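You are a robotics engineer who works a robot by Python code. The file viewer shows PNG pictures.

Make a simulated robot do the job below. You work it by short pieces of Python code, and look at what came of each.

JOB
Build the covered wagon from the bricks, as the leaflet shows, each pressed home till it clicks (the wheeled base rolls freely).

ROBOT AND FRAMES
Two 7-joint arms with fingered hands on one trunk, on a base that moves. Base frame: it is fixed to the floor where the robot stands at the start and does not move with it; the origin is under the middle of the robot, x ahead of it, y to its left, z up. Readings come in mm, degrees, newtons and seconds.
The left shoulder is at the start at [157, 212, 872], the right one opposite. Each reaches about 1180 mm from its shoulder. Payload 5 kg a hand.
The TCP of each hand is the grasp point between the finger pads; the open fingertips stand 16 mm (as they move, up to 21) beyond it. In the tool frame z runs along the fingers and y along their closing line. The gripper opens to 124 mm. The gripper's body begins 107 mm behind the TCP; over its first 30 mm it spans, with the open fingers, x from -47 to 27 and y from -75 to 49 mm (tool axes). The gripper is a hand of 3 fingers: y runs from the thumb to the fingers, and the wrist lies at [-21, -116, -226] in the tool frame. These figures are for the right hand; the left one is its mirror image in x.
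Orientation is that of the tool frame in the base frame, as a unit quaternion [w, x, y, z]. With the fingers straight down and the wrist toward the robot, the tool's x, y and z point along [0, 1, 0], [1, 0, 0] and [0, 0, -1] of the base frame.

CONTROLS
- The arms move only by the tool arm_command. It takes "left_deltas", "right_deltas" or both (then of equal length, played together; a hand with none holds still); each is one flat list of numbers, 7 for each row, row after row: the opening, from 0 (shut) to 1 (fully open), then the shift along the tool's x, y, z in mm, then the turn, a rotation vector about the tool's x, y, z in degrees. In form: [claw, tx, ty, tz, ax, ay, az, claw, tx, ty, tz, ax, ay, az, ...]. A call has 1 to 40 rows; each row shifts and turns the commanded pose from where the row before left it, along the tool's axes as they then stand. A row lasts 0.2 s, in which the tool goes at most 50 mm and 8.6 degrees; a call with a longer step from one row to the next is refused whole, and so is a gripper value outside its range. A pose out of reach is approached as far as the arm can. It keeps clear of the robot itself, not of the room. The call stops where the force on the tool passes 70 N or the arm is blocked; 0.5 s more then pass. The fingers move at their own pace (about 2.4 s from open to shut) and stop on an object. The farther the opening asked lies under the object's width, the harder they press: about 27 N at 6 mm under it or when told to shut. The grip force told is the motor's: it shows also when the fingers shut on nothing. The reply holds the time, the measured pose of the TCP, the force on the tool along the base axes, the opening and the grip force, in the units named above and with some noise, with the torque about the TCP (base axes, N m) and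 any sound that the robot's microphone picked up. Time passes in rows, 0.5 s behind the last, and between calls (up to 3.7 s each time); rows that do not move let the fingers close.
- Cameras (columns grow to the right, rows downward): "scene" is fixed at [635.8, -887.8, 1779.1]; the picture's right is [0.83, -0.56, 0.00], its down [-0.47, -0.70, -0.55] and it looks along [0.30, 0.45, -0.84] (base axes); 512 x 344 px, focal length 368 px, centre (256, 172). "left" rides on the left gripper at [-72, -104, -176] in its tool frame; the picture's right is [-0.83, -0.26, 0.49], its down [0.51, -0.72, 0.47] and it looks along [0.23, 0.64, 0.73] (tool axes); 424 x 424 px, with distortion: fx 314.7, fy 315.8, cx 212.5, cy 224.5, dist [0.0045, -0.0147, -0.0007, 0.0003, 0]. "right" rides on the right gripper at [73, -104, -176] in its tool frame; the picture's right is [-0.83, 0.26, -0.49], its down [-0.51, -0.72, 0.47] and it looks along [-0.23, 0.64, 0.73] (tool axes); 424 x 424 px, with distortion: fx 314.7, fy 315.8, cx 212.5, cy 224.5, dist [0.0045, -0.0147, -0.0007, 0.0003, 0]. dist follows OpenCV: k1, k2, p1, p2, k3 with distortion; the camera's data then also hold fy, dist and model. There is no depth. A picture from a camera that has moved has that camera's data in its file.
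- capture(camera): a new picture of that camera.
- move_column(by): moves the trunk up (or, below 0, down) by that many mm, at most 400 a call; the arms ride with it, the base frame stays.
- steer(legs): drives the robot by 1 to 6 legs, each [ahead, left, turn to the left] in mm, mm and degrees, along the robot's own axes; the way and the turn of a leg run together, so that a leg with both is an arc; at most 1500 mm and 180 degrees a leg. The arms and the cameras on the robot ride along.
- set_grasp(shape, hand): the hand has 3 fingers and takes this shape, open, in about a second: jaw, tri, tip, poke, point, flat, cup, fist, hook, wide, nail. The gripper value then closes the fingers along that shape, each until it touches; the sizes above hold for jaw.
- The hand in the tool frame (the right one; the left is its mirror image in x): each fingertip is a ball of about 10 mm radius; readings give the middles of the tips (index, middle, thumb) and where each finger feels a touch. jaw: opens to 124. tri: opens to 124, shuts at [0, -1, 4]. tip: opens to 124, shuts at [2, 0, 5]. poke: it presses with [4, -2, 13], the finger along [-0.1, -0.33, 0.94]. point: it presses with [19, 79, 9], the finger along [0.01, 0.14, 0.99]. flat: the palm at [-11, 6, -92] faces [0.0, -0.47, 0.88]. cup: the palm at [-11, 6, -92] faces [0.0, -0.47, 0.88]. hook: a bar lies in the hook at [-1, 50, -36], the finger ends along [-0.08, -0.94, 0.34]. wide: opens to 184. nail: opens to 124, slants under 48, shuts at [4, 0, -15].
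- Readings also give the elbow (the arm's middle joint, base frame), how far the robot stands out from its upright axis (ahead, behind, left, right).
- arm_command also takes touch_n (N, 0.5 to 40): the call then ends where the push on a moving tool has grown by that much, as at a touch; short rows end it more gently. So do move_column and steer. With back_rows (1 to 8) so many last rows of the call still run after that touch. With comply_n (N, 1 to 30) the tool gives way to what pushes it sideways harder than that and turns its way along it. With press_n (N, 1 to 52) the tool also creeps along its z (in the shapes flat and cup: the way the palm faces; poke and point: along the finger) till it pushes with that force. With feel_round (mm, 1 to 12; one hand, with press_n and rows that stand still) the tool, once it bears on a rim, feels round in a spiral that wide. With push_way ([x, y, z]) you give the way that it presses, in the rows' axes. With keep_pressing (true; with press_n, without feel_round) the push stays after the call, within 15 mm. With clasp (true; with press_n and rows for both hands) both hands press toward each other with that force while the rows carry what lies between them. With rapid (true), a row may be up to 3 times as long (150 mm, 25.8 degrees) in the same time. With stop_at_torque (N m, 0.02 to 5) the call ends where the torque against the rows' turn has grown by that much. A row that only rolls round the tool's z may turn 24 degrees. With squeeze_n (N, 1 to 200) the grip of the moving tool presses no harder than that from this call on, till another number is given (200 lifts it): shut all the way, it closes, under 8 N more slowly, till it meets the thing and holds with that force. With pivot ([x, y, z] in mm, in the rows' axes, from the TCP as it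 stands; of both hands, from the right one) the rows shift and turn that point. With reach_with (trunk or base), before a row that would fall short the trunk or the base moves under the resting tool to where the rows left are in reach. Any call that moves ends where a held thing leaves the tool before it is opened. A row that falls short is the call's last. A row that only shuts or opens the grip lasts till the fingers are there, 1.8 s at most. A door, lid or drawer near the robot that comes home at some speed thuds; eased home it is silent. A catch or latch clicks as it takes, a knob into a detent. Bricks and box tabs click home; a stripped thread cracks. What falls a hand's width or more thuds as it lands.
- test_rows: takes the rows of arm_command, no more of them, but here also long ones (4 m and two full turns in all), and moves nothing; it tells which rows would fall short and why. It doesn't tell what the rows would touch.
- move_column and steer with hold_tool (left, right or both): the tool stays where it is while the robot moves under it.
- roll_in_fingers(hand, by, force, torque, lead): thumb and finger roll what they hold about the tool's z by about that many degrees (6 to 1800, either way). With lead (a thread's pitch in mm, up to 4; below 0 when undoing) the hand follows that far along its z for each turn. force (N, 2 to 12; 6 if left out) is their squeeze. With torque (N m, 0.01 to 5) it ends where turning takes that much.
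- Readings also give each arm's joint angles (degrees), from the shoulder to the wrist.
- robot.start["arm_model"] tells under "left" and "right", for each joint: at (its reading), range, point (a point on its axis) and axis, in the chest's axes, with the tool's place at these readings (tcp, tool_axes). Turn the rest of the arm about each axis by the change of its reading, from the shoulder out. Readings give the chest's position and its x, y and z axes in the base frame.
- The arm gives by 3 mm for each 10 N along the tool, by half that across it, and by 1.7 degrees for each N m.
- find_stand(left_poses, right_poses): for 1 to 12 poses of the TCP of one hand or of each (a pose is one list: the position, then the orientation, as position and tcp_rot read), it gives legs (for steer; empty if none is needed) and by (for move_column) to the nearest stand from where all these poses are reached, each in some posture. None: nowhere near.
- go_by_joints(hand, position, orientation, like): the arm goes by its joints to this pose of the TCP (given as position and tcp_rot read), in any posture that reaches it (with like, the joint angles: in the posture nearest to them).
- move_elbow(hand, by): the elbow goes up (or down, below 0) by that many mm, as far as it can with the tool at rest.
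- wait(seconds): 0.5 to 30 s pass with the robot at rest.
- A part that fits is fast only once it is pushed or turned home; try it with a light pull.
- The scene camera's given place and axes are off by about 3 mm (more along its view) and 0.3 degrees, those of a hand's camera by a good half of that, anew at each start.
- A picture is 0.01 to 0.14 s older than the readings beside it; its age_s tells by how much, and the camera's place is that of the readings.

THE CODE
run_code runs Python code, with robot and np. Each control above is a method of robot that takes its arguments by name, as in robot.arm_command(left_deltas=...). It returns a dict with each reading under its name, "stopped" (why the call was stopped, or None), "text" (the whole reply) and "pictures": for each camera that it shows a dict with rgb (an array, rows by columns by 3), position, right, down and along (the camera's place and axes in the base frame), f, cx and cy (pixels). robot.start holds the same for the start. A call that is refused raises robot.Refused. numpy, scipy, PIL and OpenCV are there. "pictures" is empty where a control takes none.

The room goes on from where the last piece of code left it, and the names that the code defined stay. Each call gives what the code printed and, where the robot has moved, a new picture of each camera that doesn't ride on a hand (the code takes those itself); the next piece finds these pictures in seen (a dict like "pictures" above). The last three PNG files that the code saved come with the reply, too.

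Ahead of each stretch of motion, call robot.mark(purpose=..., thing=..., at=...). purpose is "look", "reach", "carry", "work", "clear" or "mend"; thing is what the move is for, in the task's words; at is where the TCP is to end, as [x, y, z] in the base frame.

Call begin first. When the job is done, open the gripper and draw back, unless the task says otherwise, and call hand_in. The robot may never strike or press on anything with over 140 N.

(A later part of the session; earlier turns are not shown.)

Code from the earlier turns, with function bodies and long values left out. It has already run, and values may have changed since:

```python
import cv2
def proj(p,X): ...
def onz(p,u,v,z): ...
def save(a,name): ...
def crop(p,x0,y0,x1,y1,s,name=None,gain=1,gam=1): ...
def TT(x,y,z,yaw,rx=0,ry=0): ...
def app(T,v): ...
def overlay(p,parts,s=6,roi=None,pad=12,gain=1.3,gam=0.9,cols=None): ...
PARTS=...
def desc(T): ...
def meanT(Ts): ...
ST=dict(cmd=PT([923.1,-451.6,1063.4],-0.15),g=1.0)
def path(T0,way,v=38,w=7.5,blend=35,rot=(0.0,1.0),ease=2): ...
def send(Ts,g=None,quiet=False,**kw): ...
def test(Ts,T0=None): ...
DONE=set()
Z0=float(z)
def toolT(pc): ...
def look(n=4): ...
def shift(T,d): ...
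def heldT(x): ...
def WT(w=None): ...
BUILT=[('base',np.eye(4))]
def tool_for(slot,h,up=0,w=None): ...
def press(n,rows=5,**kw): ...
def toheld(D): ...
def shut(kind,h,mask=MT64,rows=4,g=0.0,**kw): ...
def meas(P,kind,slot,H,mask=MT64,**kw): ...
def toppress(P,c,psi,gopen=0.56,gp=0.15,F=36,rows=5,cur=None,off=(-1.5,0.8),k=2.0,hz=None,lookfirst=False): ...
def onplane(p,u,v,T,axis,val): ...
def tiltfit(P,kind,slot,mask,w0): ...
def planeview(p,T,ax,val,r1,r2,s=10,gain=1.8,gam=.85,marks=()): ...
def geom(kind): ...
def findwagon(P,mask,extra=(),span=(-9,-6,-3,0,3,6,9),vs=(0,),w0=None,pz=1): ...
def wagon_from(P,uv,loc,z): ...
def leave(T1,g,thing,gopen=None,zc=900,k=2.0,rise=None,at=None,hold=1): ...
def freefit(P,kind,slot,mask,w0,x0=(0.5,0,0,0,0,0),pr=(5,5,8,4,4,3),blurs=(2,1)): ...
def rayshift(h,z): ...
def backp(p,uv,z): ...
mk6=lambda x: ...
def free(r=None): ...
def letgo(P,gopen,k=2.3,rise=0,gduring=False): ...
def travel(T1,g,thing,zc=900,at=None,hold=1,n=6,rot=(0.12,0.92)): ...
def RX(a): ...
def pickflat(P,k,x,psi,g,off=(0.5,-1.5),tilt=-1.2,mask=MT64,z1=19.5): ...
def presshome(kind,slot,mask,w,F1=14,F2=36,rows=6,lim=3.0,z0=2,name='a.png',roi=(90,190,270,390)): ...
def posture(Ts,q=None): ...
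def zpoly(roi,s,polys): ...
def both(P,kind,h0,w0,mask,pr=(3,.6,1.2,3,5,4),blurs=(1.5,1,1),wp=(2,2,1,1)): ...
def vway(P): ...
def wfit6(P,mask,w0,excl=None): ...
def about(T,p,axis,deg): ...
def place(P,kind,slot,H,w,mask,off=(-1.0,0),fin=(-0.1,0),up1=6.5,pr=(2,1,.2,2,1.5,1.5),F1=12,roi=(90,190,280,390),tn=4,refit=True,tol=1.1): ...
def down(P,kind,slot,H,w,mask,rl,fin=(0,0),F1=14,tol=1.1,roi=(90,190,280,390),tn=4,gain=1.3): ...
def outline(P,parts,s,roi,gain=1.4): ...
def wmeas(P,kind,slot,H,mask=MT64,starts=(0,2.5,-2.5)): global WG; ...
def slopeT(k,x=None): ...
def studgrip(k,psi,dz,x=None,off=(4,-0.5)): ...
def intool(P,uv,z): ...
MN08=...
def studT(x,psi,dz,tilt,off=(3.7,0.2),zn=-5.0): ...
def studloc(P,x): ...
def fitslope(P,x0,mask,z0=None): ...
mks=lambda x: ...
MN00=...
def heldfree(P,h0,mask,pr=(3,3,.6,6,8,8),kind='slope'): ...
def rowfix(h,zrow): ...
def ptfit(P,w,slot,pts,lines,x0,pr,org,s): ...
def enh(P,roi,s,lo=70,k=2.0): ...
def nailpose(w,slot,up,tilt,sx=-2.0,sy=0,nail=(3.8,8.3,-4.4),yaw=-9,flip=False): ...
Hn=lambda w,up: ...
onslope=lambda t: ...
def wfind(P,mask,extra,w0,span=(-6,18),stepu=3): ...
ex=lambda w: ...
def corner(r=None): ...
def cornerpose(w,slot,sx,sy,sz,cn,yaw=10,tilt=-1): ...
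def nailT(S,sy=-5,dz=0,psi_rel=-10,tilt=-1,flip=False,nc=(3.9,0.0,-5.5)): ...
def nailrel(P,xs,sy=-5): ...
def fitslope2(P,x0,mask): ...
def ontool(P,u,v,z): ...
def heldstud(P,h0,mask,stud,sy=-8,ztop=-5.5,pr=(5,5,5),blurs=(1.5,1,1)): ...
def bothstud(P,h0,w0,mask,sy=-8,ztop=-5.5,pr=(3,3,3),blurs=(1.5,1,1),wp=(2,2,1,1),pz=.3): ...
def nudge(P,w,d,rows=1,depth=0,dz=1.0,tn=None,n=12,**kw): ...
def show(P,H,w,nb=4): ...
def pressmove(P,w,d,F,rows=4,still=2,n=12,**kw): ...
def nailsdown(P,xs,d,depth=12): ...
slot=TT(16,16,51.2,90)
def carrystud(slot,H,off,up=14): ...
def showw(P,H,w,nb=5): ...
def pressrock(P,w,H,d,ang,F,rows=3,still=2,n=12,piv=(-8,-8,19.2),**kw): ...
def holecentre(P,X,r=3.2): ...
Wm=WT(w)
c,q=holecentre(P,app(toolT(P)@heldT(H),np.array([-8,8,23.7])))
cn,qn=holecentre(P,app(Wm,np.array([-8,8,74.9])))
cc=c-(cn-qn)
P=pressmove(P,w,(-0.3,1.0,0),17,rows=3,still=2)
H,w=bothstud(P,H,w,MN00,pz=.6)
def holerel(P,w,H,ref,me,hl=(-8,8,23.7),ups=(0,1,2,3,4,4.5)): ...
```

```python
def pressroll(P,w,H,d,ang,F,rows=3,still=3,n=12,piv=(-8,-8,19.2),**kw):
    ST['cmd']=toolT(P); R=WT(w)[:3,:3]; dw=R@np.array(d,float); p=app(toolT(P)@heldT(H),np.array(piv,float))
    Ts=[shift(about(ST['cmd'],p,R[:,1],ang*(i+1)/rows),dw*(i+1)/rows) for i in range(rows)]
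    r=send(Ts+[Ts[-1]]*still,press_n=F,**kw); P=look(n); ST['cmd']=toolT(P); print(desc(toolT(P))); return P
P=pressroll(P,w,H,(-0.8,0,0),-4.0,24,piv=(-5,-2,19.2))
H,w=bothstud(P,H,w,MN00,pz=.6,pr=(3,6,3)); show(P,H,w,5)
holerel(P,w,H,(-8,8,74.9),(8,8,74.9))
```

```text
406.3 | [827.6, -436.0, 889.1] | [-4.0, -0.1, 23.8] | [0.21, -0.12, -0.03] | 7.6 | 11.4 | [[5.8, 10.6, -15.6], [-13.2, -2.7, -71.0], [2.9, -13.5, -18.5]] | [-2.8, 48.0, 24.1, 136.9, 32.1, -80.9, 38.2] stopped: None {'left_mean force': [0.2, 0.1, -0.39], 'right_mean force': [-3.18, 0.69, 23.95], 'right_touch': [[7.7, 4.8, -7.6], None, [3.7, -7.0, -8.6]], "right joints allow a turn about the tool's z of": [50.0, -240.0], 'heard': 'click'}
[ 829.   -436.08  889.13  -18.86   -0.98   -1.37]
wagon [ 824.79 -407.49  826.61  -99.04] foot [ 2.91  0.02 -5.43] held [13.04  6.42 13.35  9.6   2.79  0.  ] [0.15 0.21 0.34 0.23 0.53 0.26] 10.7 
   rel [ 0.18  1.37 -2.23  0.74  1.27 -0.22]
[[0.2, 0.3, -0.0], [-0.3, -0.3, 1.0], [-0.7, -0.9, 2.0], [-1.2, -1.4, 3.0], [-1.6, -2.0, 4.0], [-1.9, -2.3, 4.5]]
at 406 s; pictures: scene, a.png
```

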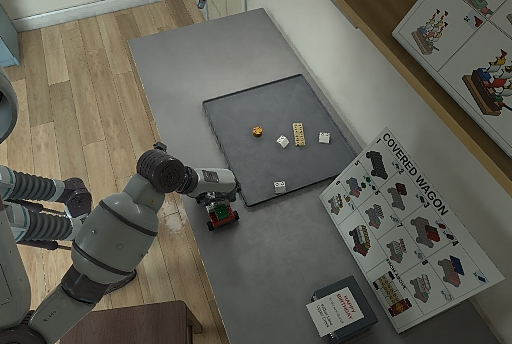

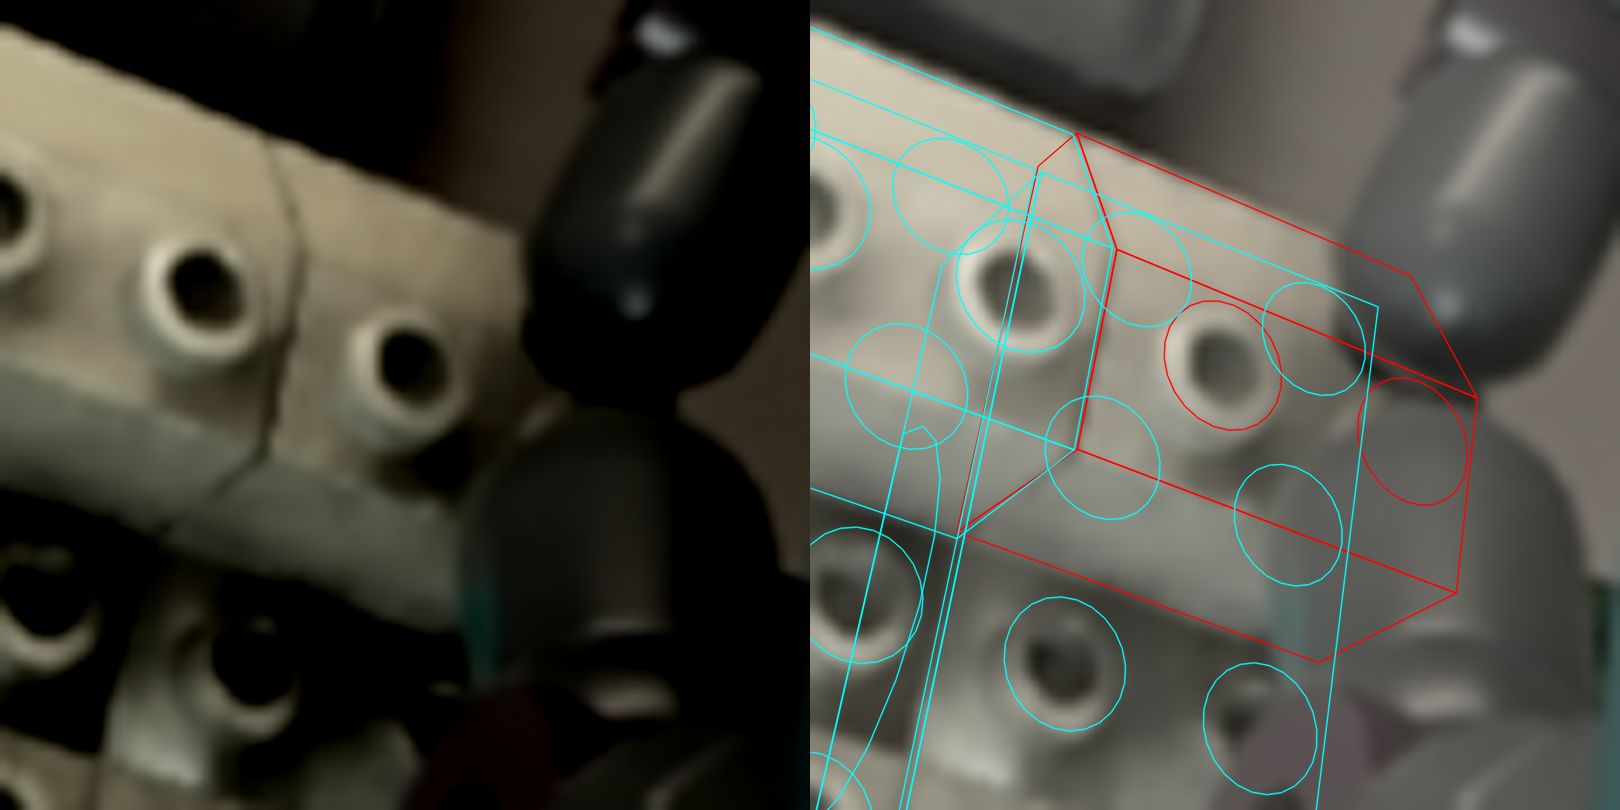

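```python
WG=w.copy(); cur=shift(toolT(P),[0,0,20])
print(ST['r']['chest position'],ST['r']['trunk travel left (down, up)'])
for u in (-16,-48,16):
    sl=TT(u,-16,51.2,-90)
    for tilt in (-5,-14,-20):
        B0=nailT(WT(w)@sl,sy=6,flip=True,tilt=-4); B=nailT(WT(w)@sl,sy=6,flip=True,tilt=tilt)
        Ts=[shift(B0,[0,0,30]),shift(B0,[0,0,4]),B,shift(B,[0,0,-8])]
        print(u,tilt,test(Ts,cur).split('\n')[0][:260])
```

```text
[399.5, 32.6, 1281.2] [-464.0, 100.0]
-16 -5 every row is in reach
-16 -14 every row is in reach
-16 -20 every row is in reach
-48 -5 every row is in reach
-48 -14 every row is in reach
-48 -20 every row is in reach
16 -5 every row is in reach
16 -14 every row is in reach
16 -20 every row is in reach
at 406 s; pictures: scene
```

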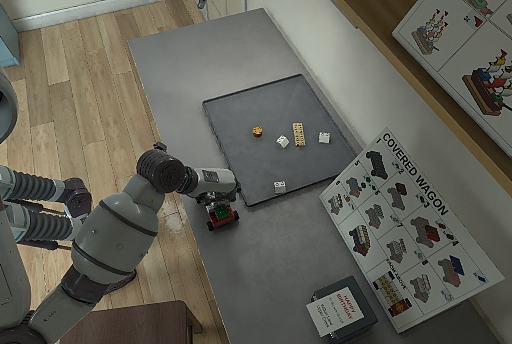

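```python
letgo(P,0.06,rise=12)
BUILT.append(('slope',slot)); DONE.add('s1')
k='s5'; v=PARTS[k]; S=TT(v[1],v[2],Z0,v[3])
T1=nailT(S,sy=5,dz=17,flip=True)
P=travel(T1,0.06,'white slope',zc=925,at=nailT(S,sy=5,flip=True)[:3,3],n=10)
print(ST['r']['right_fingertips'])
SY=[5.0]
def nailrel(P,xs,sy=None):
    S=TT(*xs); q=(np.linalg.inv(S)@toolT(P)@[3.9,-0.2,-5.5,1])[:3]-[-8,0,19.2]; return q.round(2)
xs=fitslope2(P,[v[1],v[2],Z0,v[3]],MN08)
save(np.hstack([crop(P,0,0,424,424,2,gain=1.3),cv2.resize(overlay(P,[('slope',TT(*xs))],6,roi=(130,200,280,350),gain=1.3),(848,848))]),'a.png')
```

```text
letgo [829.1, -439.1, 901.2] [0.1, 0.1, -0.2] 7.5 None None
None None None [0.2, 0.3, 0.8] [42.4, 55.9, -11.8, 87.4, 86.8, -73.4, -52.8] aim [1032.2 -456.5  835.    55.    -1.     0. ] is [1029.8 -458.3  832.2   54.7   -0.5    0.5]
[[6.6, 14.4, -13.3], [-13.1, -3.6, -57.7], [3.4, -15.3, -16.3]]
slope [1019.53 -457.46  804.88 -115.66] 6.3 nails [ 3.89  5.75 13.7 ] by scale [ 4.45  5.4  14.71] 0.28
at 412 s; pictures: scene, a.png
```

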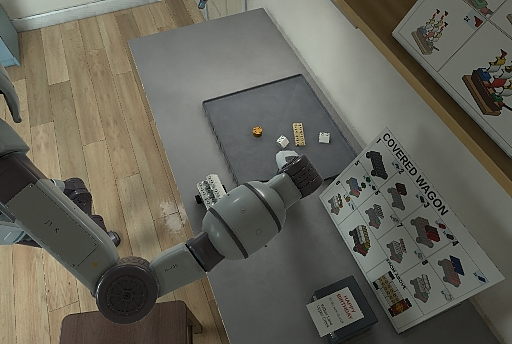

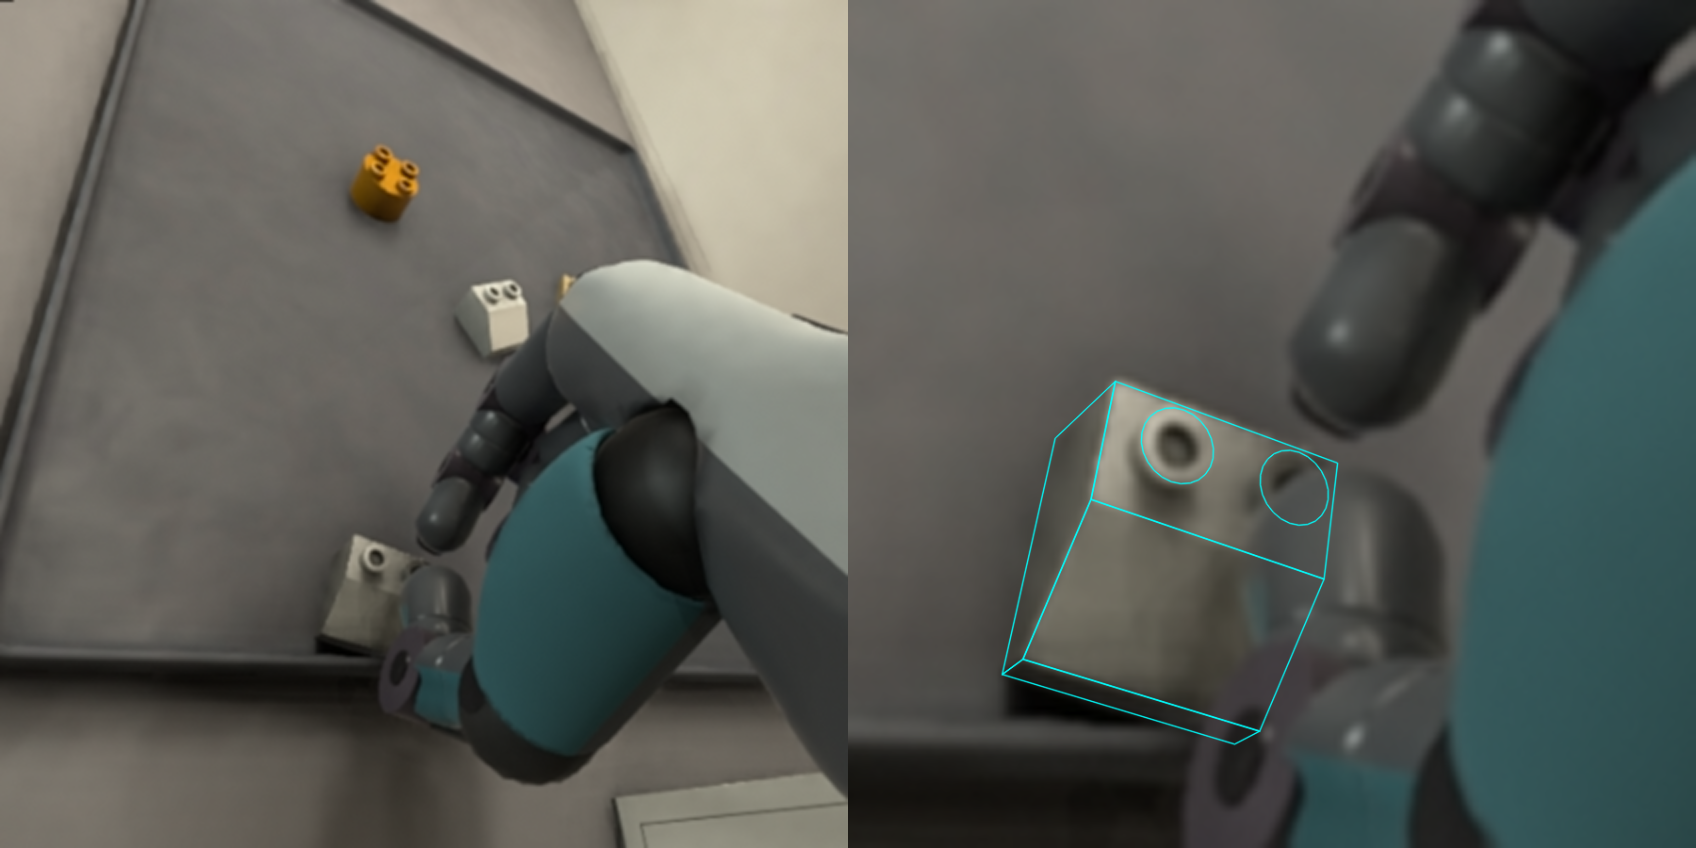

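```python
ST['cmd']=toolT(P); T1=nailT(TT(*xs)@TT(0.0,0,0,0),sy=5.5,dz=9.0,tilt=-5.5,flip=True,nc=(3.9,-0.2,-5.5))
Ts=path(ST['cmd'],[T1],v=5,w=3,ease=1); r=send(Ts+[Ts[-1]]); P=look(10)
print(desc(T1),desc(toolT(P)))
xs=fitslope2(P,xs,MN08)
roi=(130,200,280,350)
save(np.hstack([crop(P,*roi,6,gain=1.4),overlay(P,[('slope',TT(*xs))],6,roi=roi,gain=1.4)]),'a.png')
```

```text
412.5 | [1032.0, -455.3, 825.8] | [0.3, 0.1, -0.4] | [-0.04, 0.0, 0.0] | 7.5 | 0.0 | [[6.6, 14.4, -13.3], [-13.1, -3.6, -57.7], [3.4, -15.3, -16.3]] | [39.7, 54.9, -8.9, 87.0, 89.8, -70.8, -55.6] stopped: None {"right joints allow a turn about the tool's z of": [140.0, -130.0]}
[1031.55 -454.32  827.62   54.34   -5.5     0.  ] [1033.01 -455.17  826.48   54.17   -5.29    0.26]
slope [1019.7  -458.87  804.59 -115.82] 6.5 nails [-1.1   6.43  8.16] by scale [-0.41  6.01  9.17] 0.25
at 412 s; pictures: scene, a.png
```

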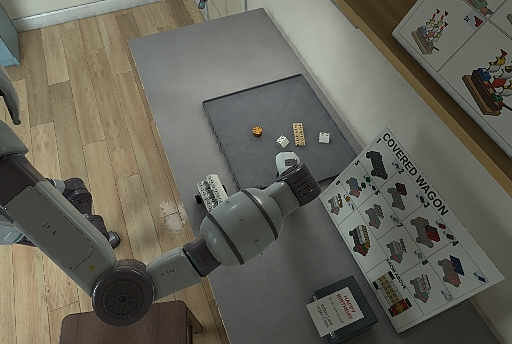

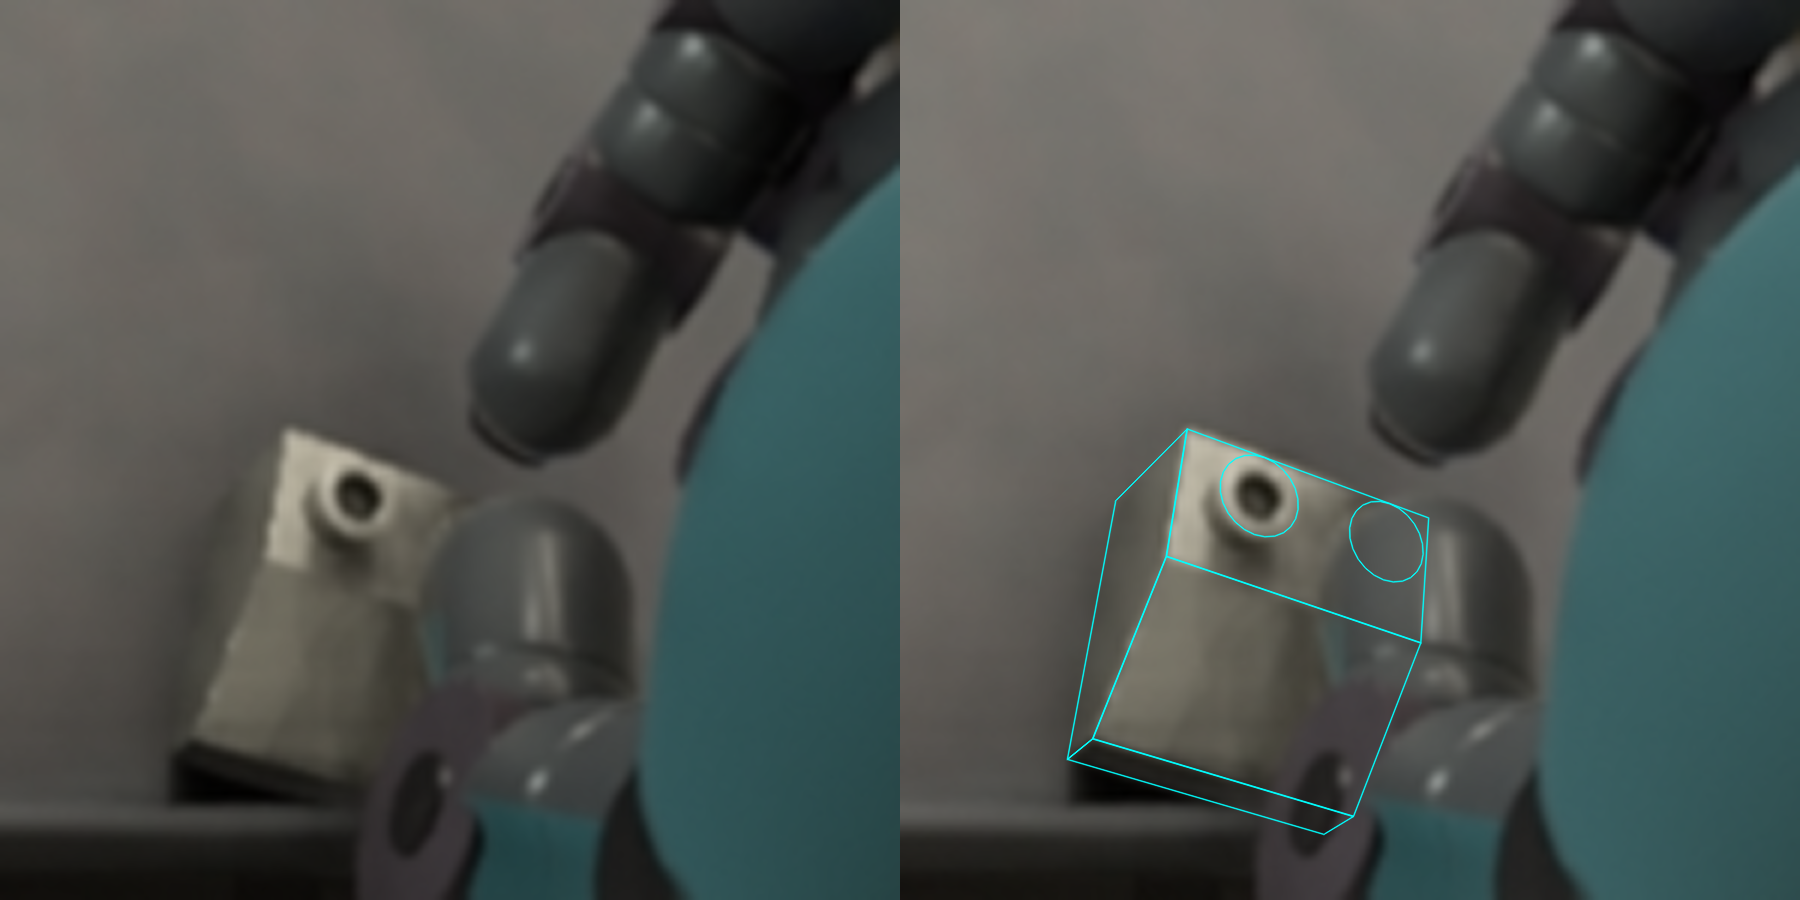

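```python
P=nailsdown(P,xs,(0.1,-0.1),12)
xs=fitslope2(P,xs,MN08)
save(np.hstack([crop(P,*roi,6,gain=1.4),overlay(P,[('slope',TT(*xs))],6,roi=roi,gain=1.4)]),'a.png')
```

```text
414.8 | [1031.3, -454.6, 820.2] | [0.4, -0.7, 1.6] | [-0.01, 0.01, 0.03] | 7.1 | 0.1 | [[6.6, 14.4, -13.3], [-13.1, -3.6, -57.7], [3.0, -13.6, -17.2]] | [39.5, 54.5, -9.1, 86.4, 89.5, -70.4, -56.2] stopped: stopped in row 9 (right hand): the force on the tool changed by as much as was asked; the commanded pose now lies on the row's line, as far along as the tool got {'right_touch': [None, None, [-3.6, -8.1, -6.2]], "right joints allow a turn about the tool's z of": [290.0, -130.0], 'stopped in row 9 (right hand)': "the force on the tool changed by as much as was asked; the commanded pose now lies on the row's line, as far along as the tool got"}
slope [1019.78 -457.28  803.84 -115.98] 6.7 nails [-0.06  6.03  1.81] by scale [0.51 5.64 2.83] 0.21
at 415 s; pictures: scene, a.png
```

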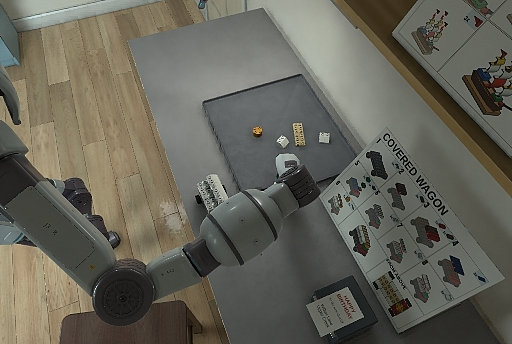

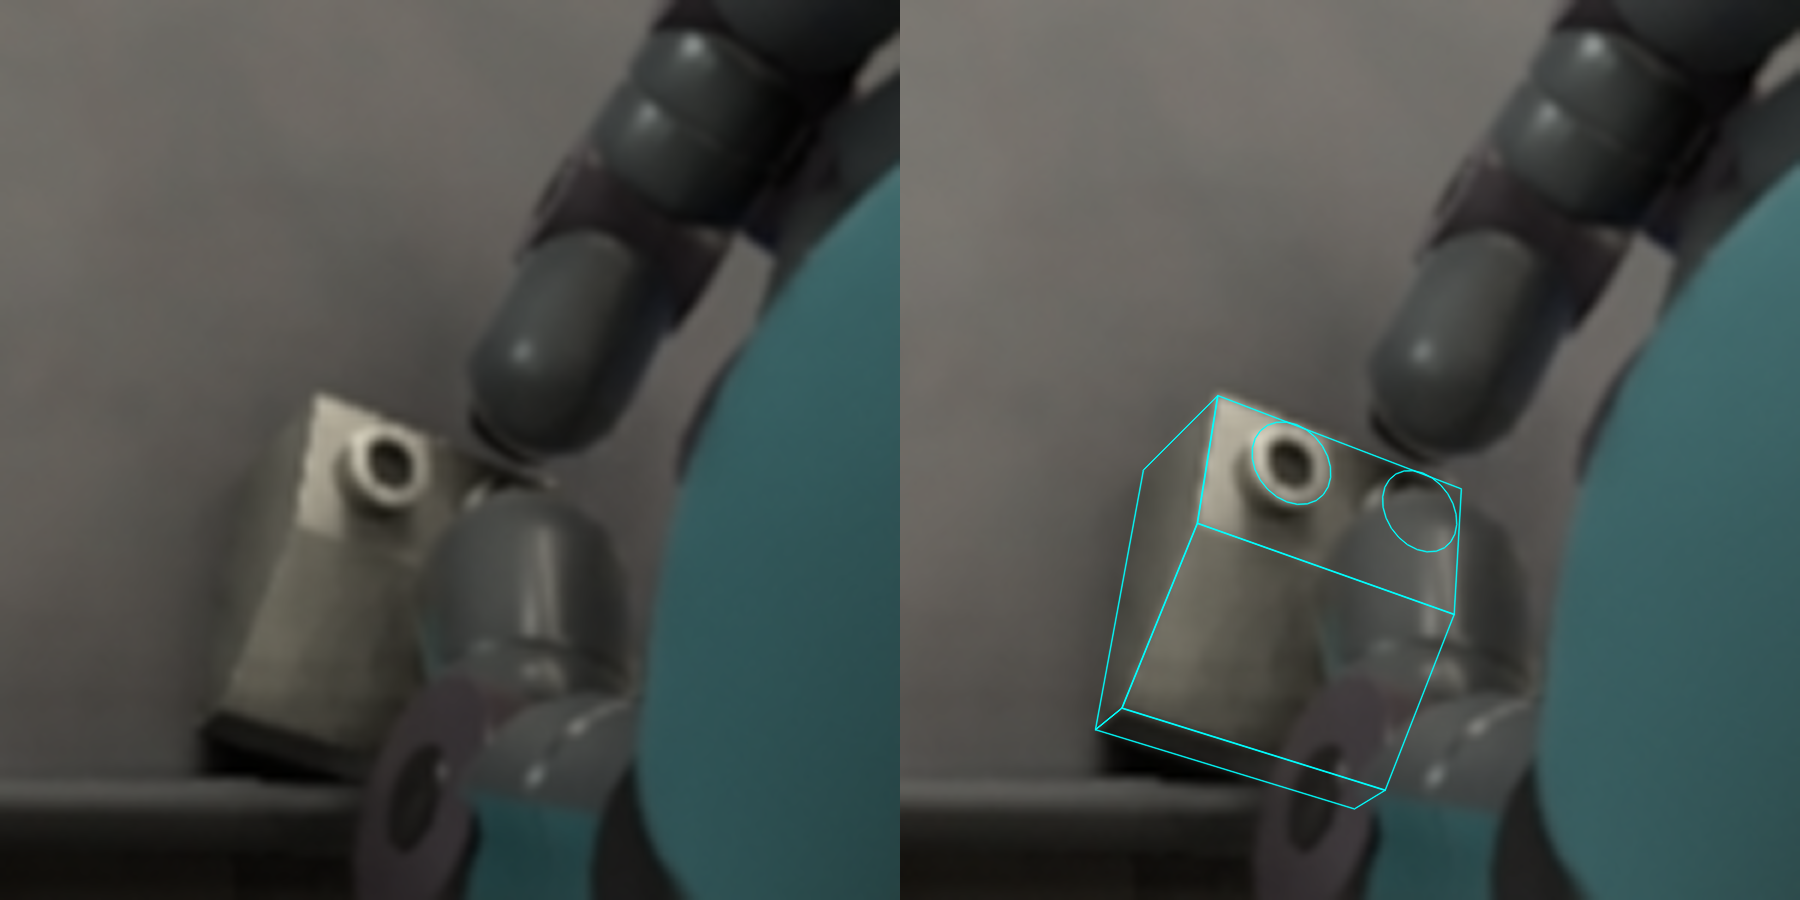

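```python
ST['g']=0
r=press(3,5,squeeze_n=11); P=look(8)
xs2=fitslope2(P,xs,MN00)
save(np.hstack([crop(P,*roi,6,gain=1.4),overlay(P,[('slope',TT(*xs2))],6,roi=roi,gain=1.4)]),'a.png')
```

```text
416.4 | [1031.5, -455.2, 818.6] | [-0.4, -0.1, 3.2] | [0.0, -0.01, 0.0] | 1.5 | 10.6 | [[6.1, 11.1, -14.3], [-13.0, -3.8, -69.3], [2.9, -13.3, -16.1]] | [39.5, 54.5, -9.1, 86.4, 89.6, -70.5, -56.2] stopped: None {'left_mean force': [0.08, -0.11, -0.12], 'right_mean force': [0.21, -0.68, 3.15], 'right_touch': [[4.4, 4.0, -5.0], None, [4.6, -5.8, -6.1]], "right joints allow a turn about the tool's z of": [290.0, -130.0]}
slope [1019.4  -457.76  804.26 -115.87] 6.0 nails [-0.77  6.69  0.63] by scale [1.09 5.43 3.59] 0.22
at 416 s; pictures: scene, a.png
```

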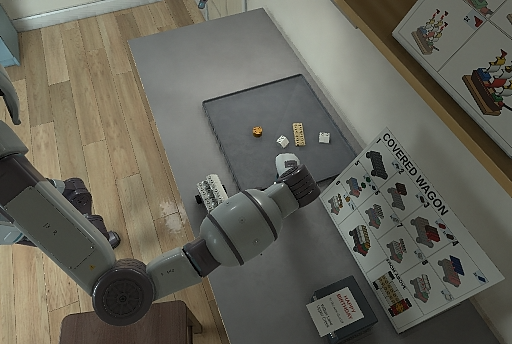

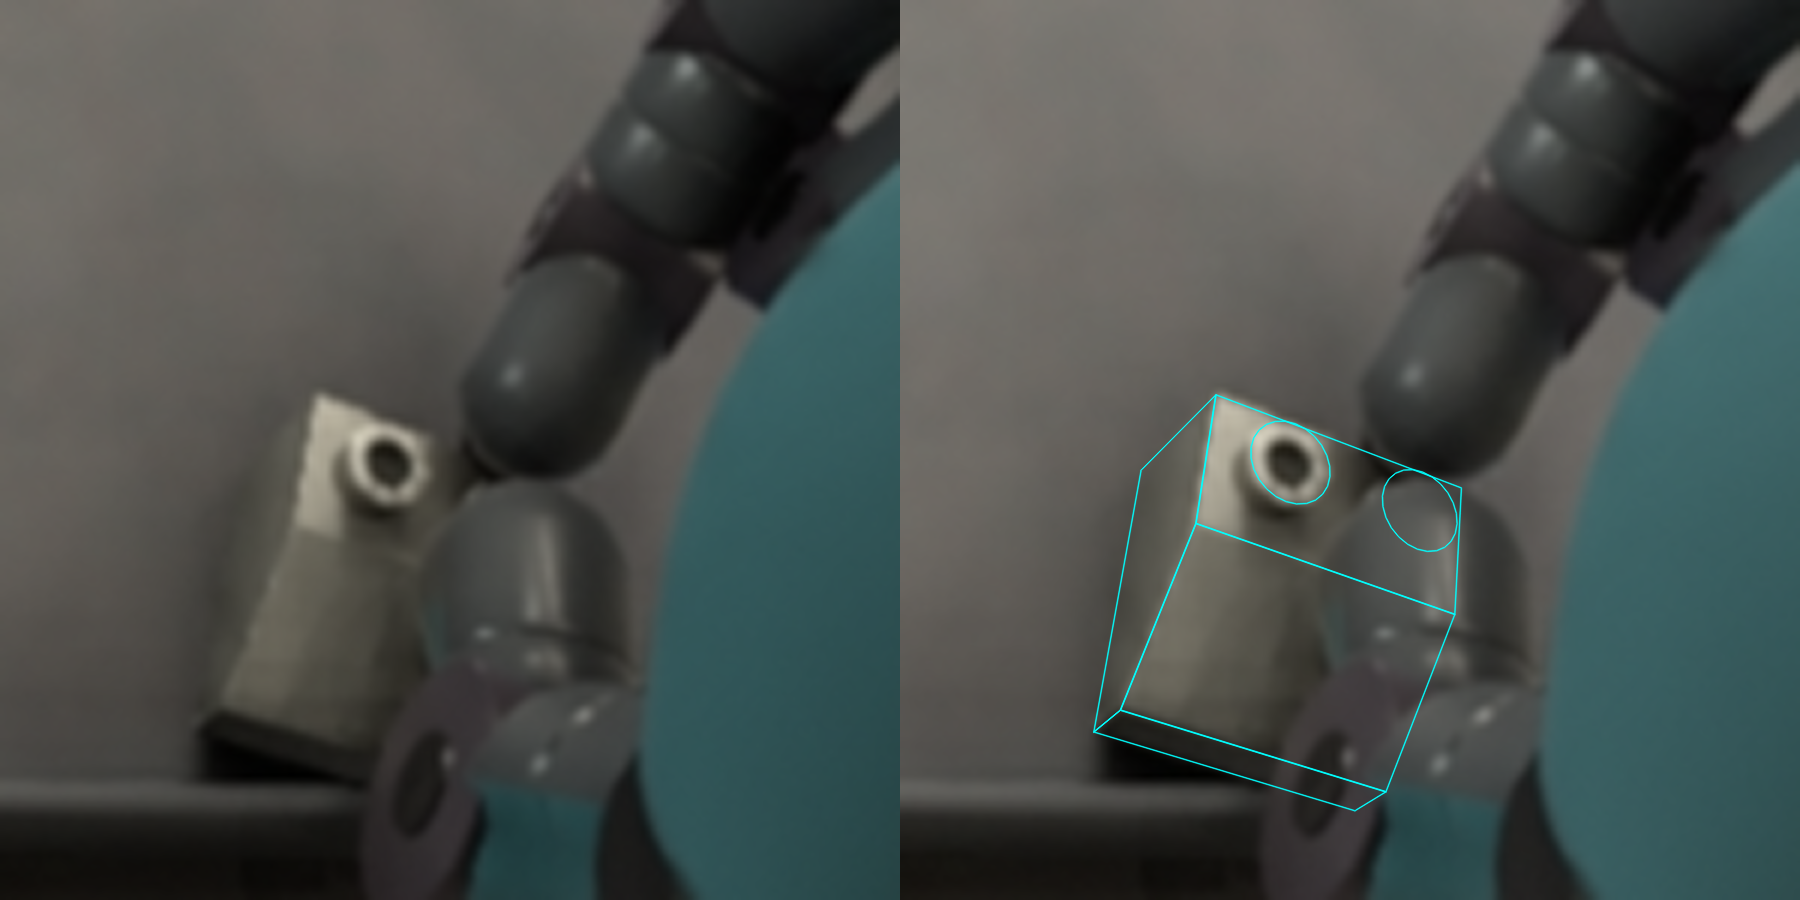

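```python
slot=TT(-16,-16,51.2,-90); xs=xs2
H=toheld(np.linalg.inv(toolT(P))@TT(*xs))
robot.mark(purpose="carry",thing="white slope",at=tool_for(slot,H)[:3,3].round().tolist())
ST['cmd']=meanT([toolT(P),P['read']])
Ts=[shift(ST['cmd'],[dx,-dx*.5,z]) for dx,z in ((0,3),(0,9),(-1,17),(-4,28),(-10,41),(-18,54),(-25,63),(-28,67))]
r=send(Ts); P=look(12)
tc=r['right_touch']; mid=(np.array(tc[0])+np.array(tc[2]))/2
H=heldstud(P,H,MN00,mid[:2],sy=8,ztop=-5.0)
save(np.hstack([crop(P,*roi,6,gain=1.4),overlay(P,[('slope',toolT(P)@heldT(H))],6,roi=roi,gain=1.4)]),'a.png')
```

```text
418.5 | [1005.4, -438.4, 884.2] | [-0.5, -0.3, -0.1] | [0.0, -0.04, 0.03] | 1.1 | 5.0 | [[6.1, 11.1, -14.3], [-13.2, -2.5, -69.7], [2.9, -13.3, -16.1]] | [35.9, 59.2, -5.0, 95.9, 91.5, -71.4, -48.8] stopped: None {'right_touch': [[2.4, 3.5, -6.1], None, [3.1, -6.0, -5.8]], "right joints allow a turn about the tool's z of": [130.0, -140.0]}
stud foot [ 2.63 -0.61 -4.61] held [   8.75  -11.86   13.63 -170.59    0.36   -6.41] [0.09 0.11 0.2  0.16 0.31 0.36] 7.5
at 418 s; pictures: scene, a.png
```

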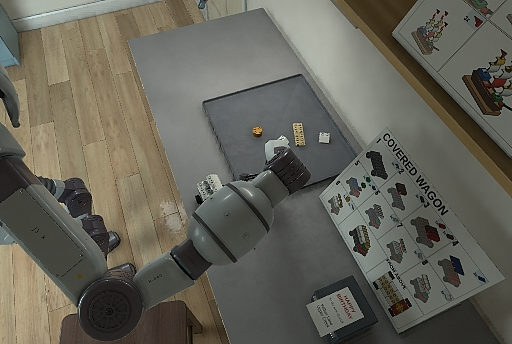

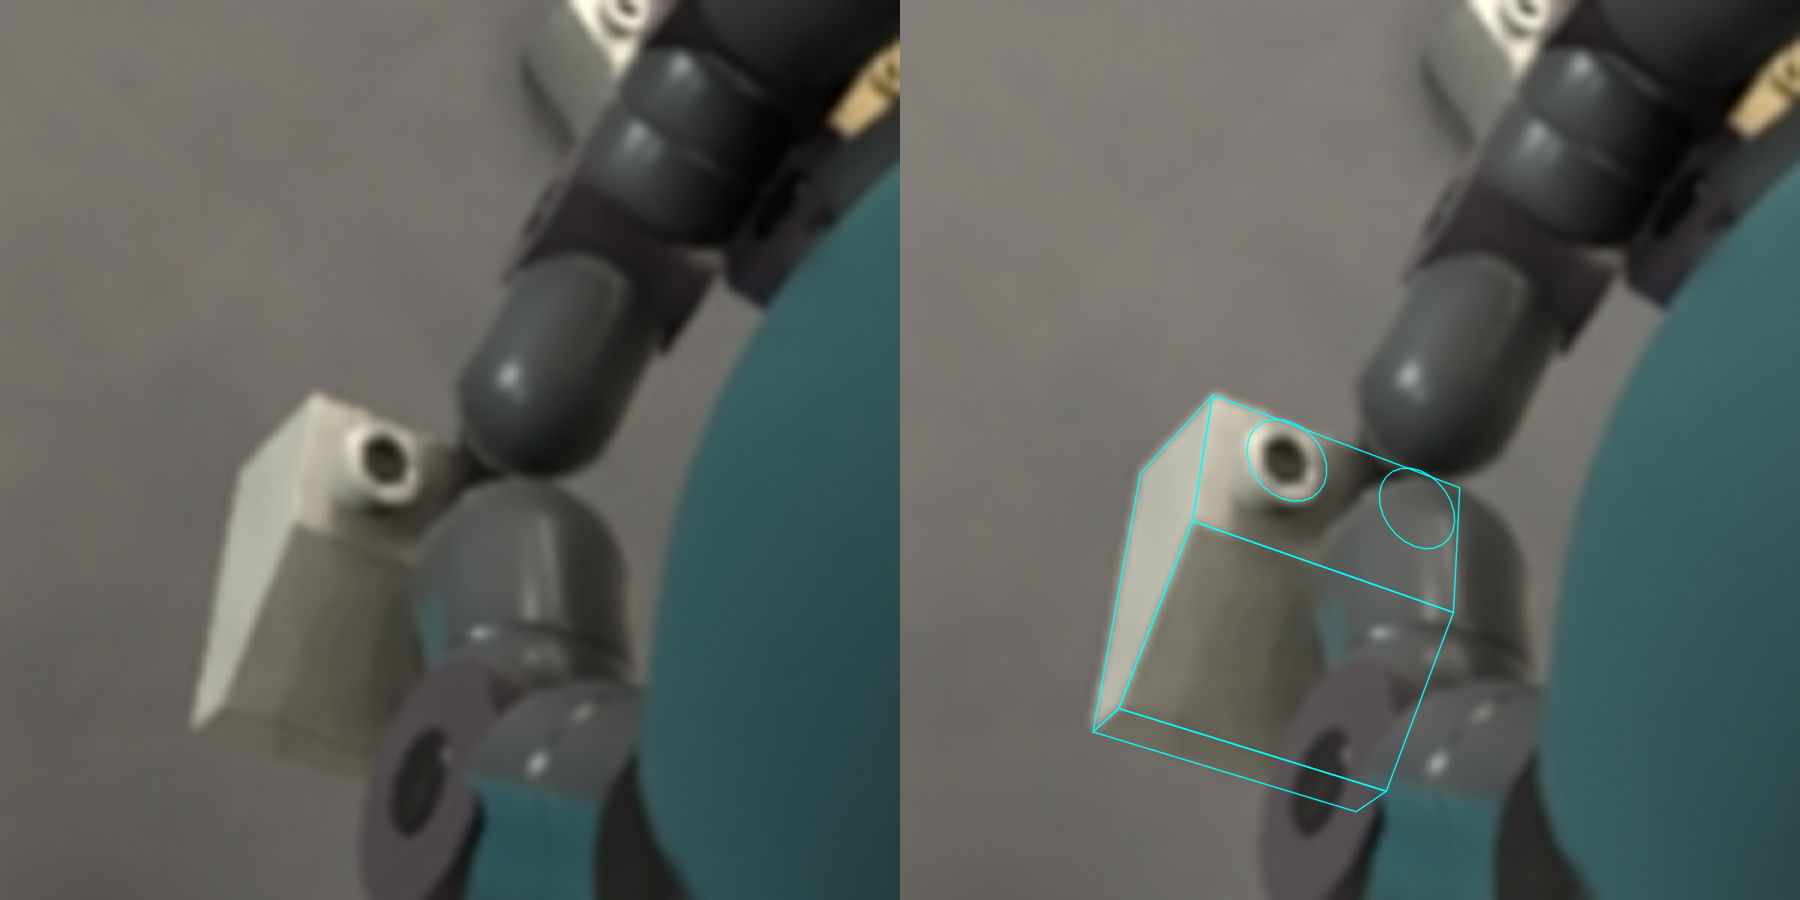

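```python
H=heldstud(P,H,MN00,(2.9,-1.0),sy=8,ztop=-5.3)
P=carrystud(slot,H,(0,-5),14)
w,rl=wmeas(P,'slope',slot,H,MN00)
roi3=(140,240,245,345)
H,w=bothstud(P,H,w,MN00,sy=8,ztop=-5.1,pr=(2,1.5,1.5)); show(P,H,w,6); showw(P,H,w,6)
```

```text
stud foot [ 2.86 -0.82 -5.01] held [   9.04  -12.05   13.22 -170.26    0.02   -6.17] [0.09 0.13 0.18 0.18 0.31 0.35] 7.6
14 [ 813.6  -400.6   906.06  -18.84   -6.08    1.07]
421.9 | [812.2, -400.7, 904.1] | [0.4, 0.3, -0.7] | [-0.01, 0.01, -0.01] | 0.7 | 5.2 | [[5.4, 10.1, -13.5], [-12.9, -2.7, -70.1], [2.9, -13.3, -16.1]] | [-5.3, 42.7, 24.9, 143.7, 26.8, -79.2, 39.1] stopped: None {'right_touch': [[2.9, 4.0, -5.3], None, [1.6, -6.2, -5.8]], "right joints allow a turn about the tool's z of": [0.0, -280.0]}
[ 813.67 -399.64  905.32  -18.78   -6.44    0.99]
wagon [ 824.27 -408.37  827.91  -98.84] [10.4, 10.2, 10.3] rel [-1.94 -4.57 11.88  0.34 -0.14 -0.15]
wagon [ 824.44 -408.4   827.71  -98.78] foot [ 3.28 -0.66 -4.86] held [   9.83  -10.83   13.85 -176.15    2.3    -5.12] [0.1  0.17 0.24 0.43 0.45 0.71] 10.0 
   rel [-2.54 -3.32 11.6   1.27 -1.82 -6.21]
at 422 s; pictures: scene, a.png, b.png
```

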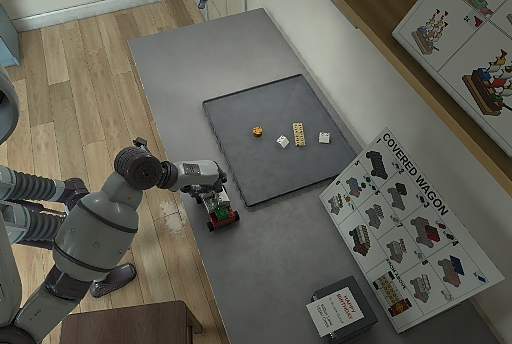

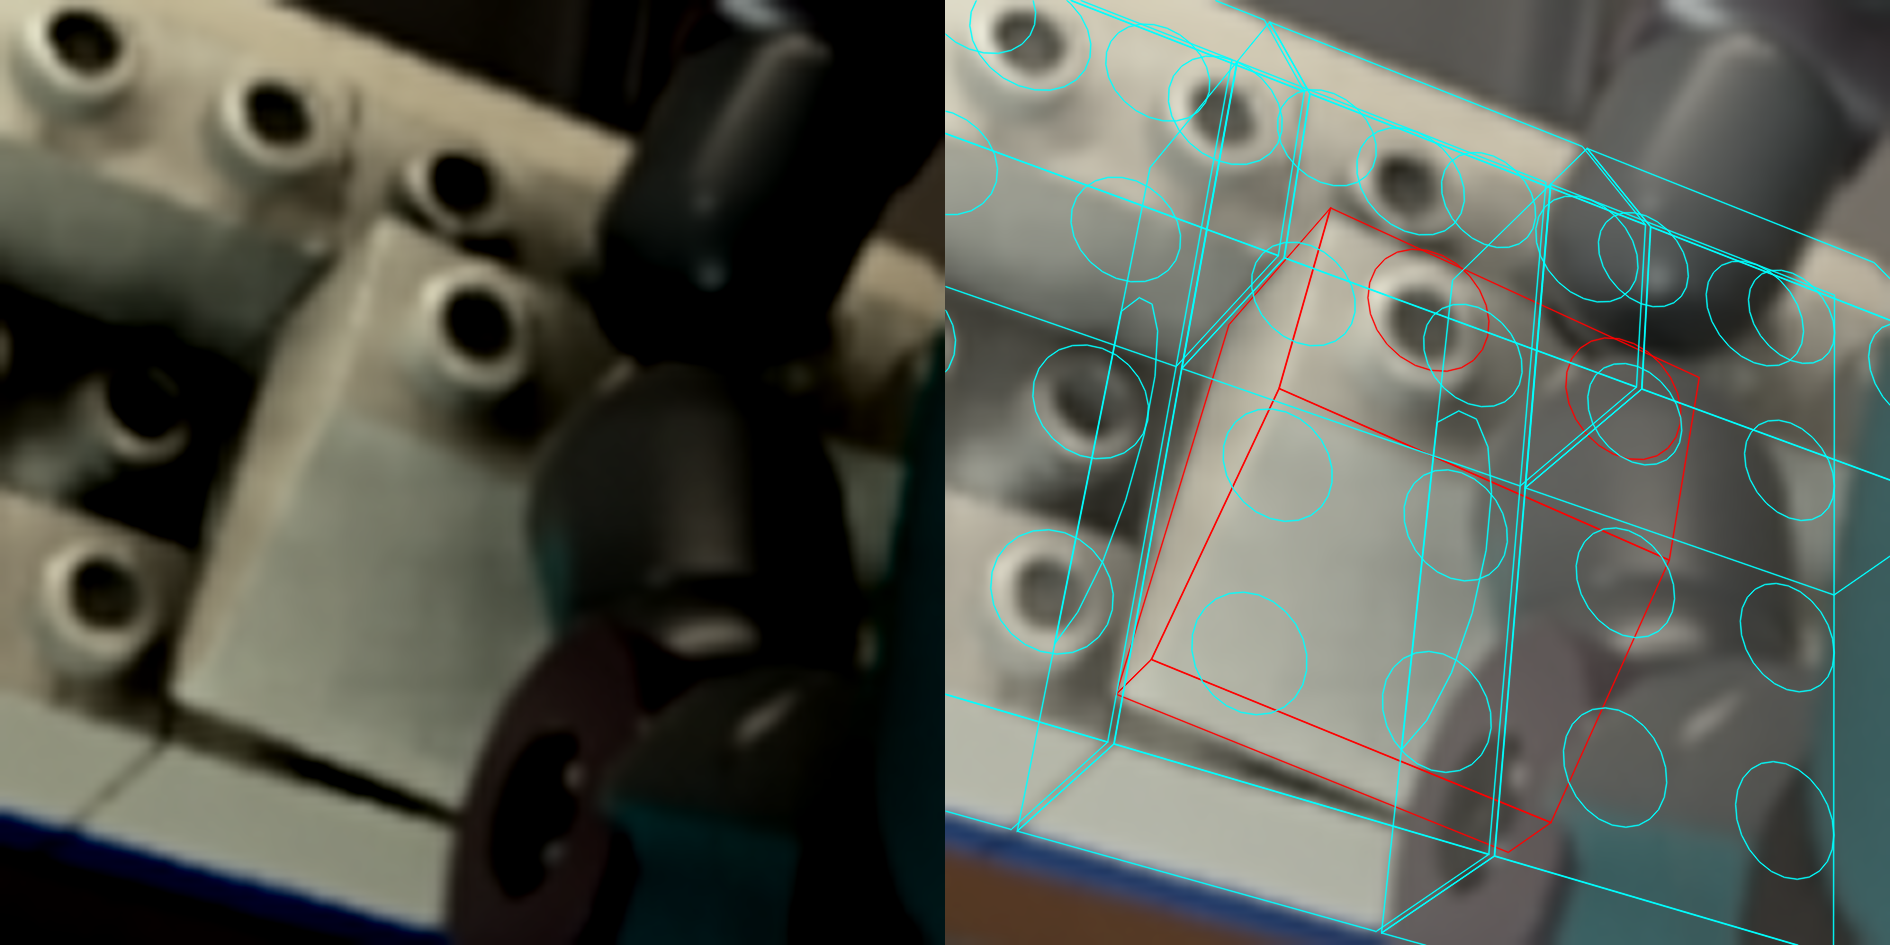

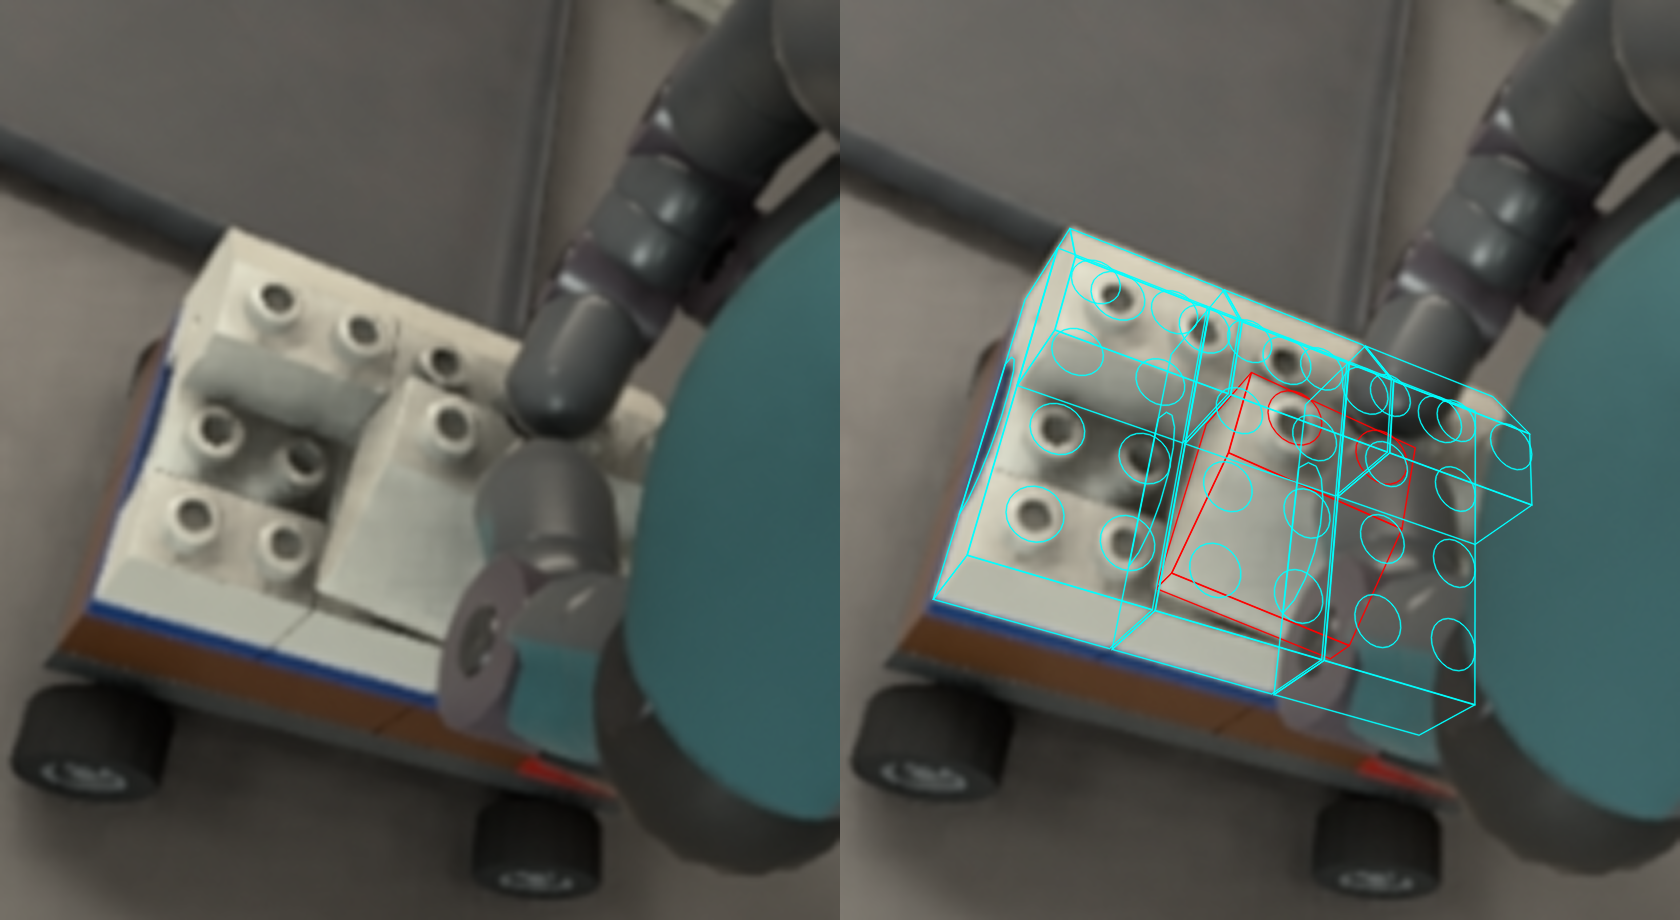

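```python
res=[]
for dp in (0,4,-3):
    h0=H.copy(); f=(heldT(h0)@[-8,8,19.2,1])[:3]; T=heldT([0,0,0,h0[3],h0[4]*.5,h0[5]+dp]); T[:3,3]=f+[0.2,-0.6,0]-T[:3,:3]@[-8,8,19.2]
    h,ww=bothstud(P,toheld(T),w,MN00,sy=8,ztop=-5.1,pr=(4,4,4)); res.append((h,ww))
def show1(P,H):
    save(np.hstack([enh(P,roi3,9,lo=60,k=1.7),overlay(P,[('slope',toolT(P)@heldT(H))],9,roi=roi3,gain=1.2,cols=[(255,0,0)])]),'a.png')
show1(P,res[1][0])
for h,ww in res:
    c,q=holecentre(P,app(toolT(P)@heldT(h),np.array([-8,-8,23.7]))); print((c-q).round(2))
for u in (-56,-40): 
    c,q=holecentre(P,app(WT(w),np.array([u,8,74.9]))); print(u,(c-q).round(2))
```

```text
wagon [ 824.52 -408.45  827.63  -98.75] foot [ 3.4  -0.78 -4.94] held [   9.91  -11.7    13.36 -177.84    3.17   -8.05] [0.13 0.14 0.26 0.3  0.44 0.51] 10.1 
   rel [-2.81 -4.29 12.08 -1.74 -2.31 -7.94]
wagon [ 824.52 -408.45  827.6   -98.77] foot [ 3.53 -0.94 -4.95] held [   9.85  -11.21   13.79 -177.29    3.55   -5.83] [0.14 0.14 0.25 0.35 0.51 0.68] 10.1 
   rel [-2.66 -3.77 11.73  0.46 -2.91 -7.41]
wagon [ 824.51 -408.44  827.63  -98.76] foot [ 3.55 -0.89 -4.97] held [   9.88  -11.2    13.74 -177.27    3.49   -5.98] [0.11 0.17 0.27 0.38 0.45 0.69] 10.1 
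   rel [-2.68 -3.75 11.75  0.32 -2.84 -7.4 ]
[0.28 2.69]
[0.77 2.15]
[0.73 2.26]
-56 [-0.05  0.75]
-40 [-0.26  0.67]
at 422 s; pictures: a.png
```

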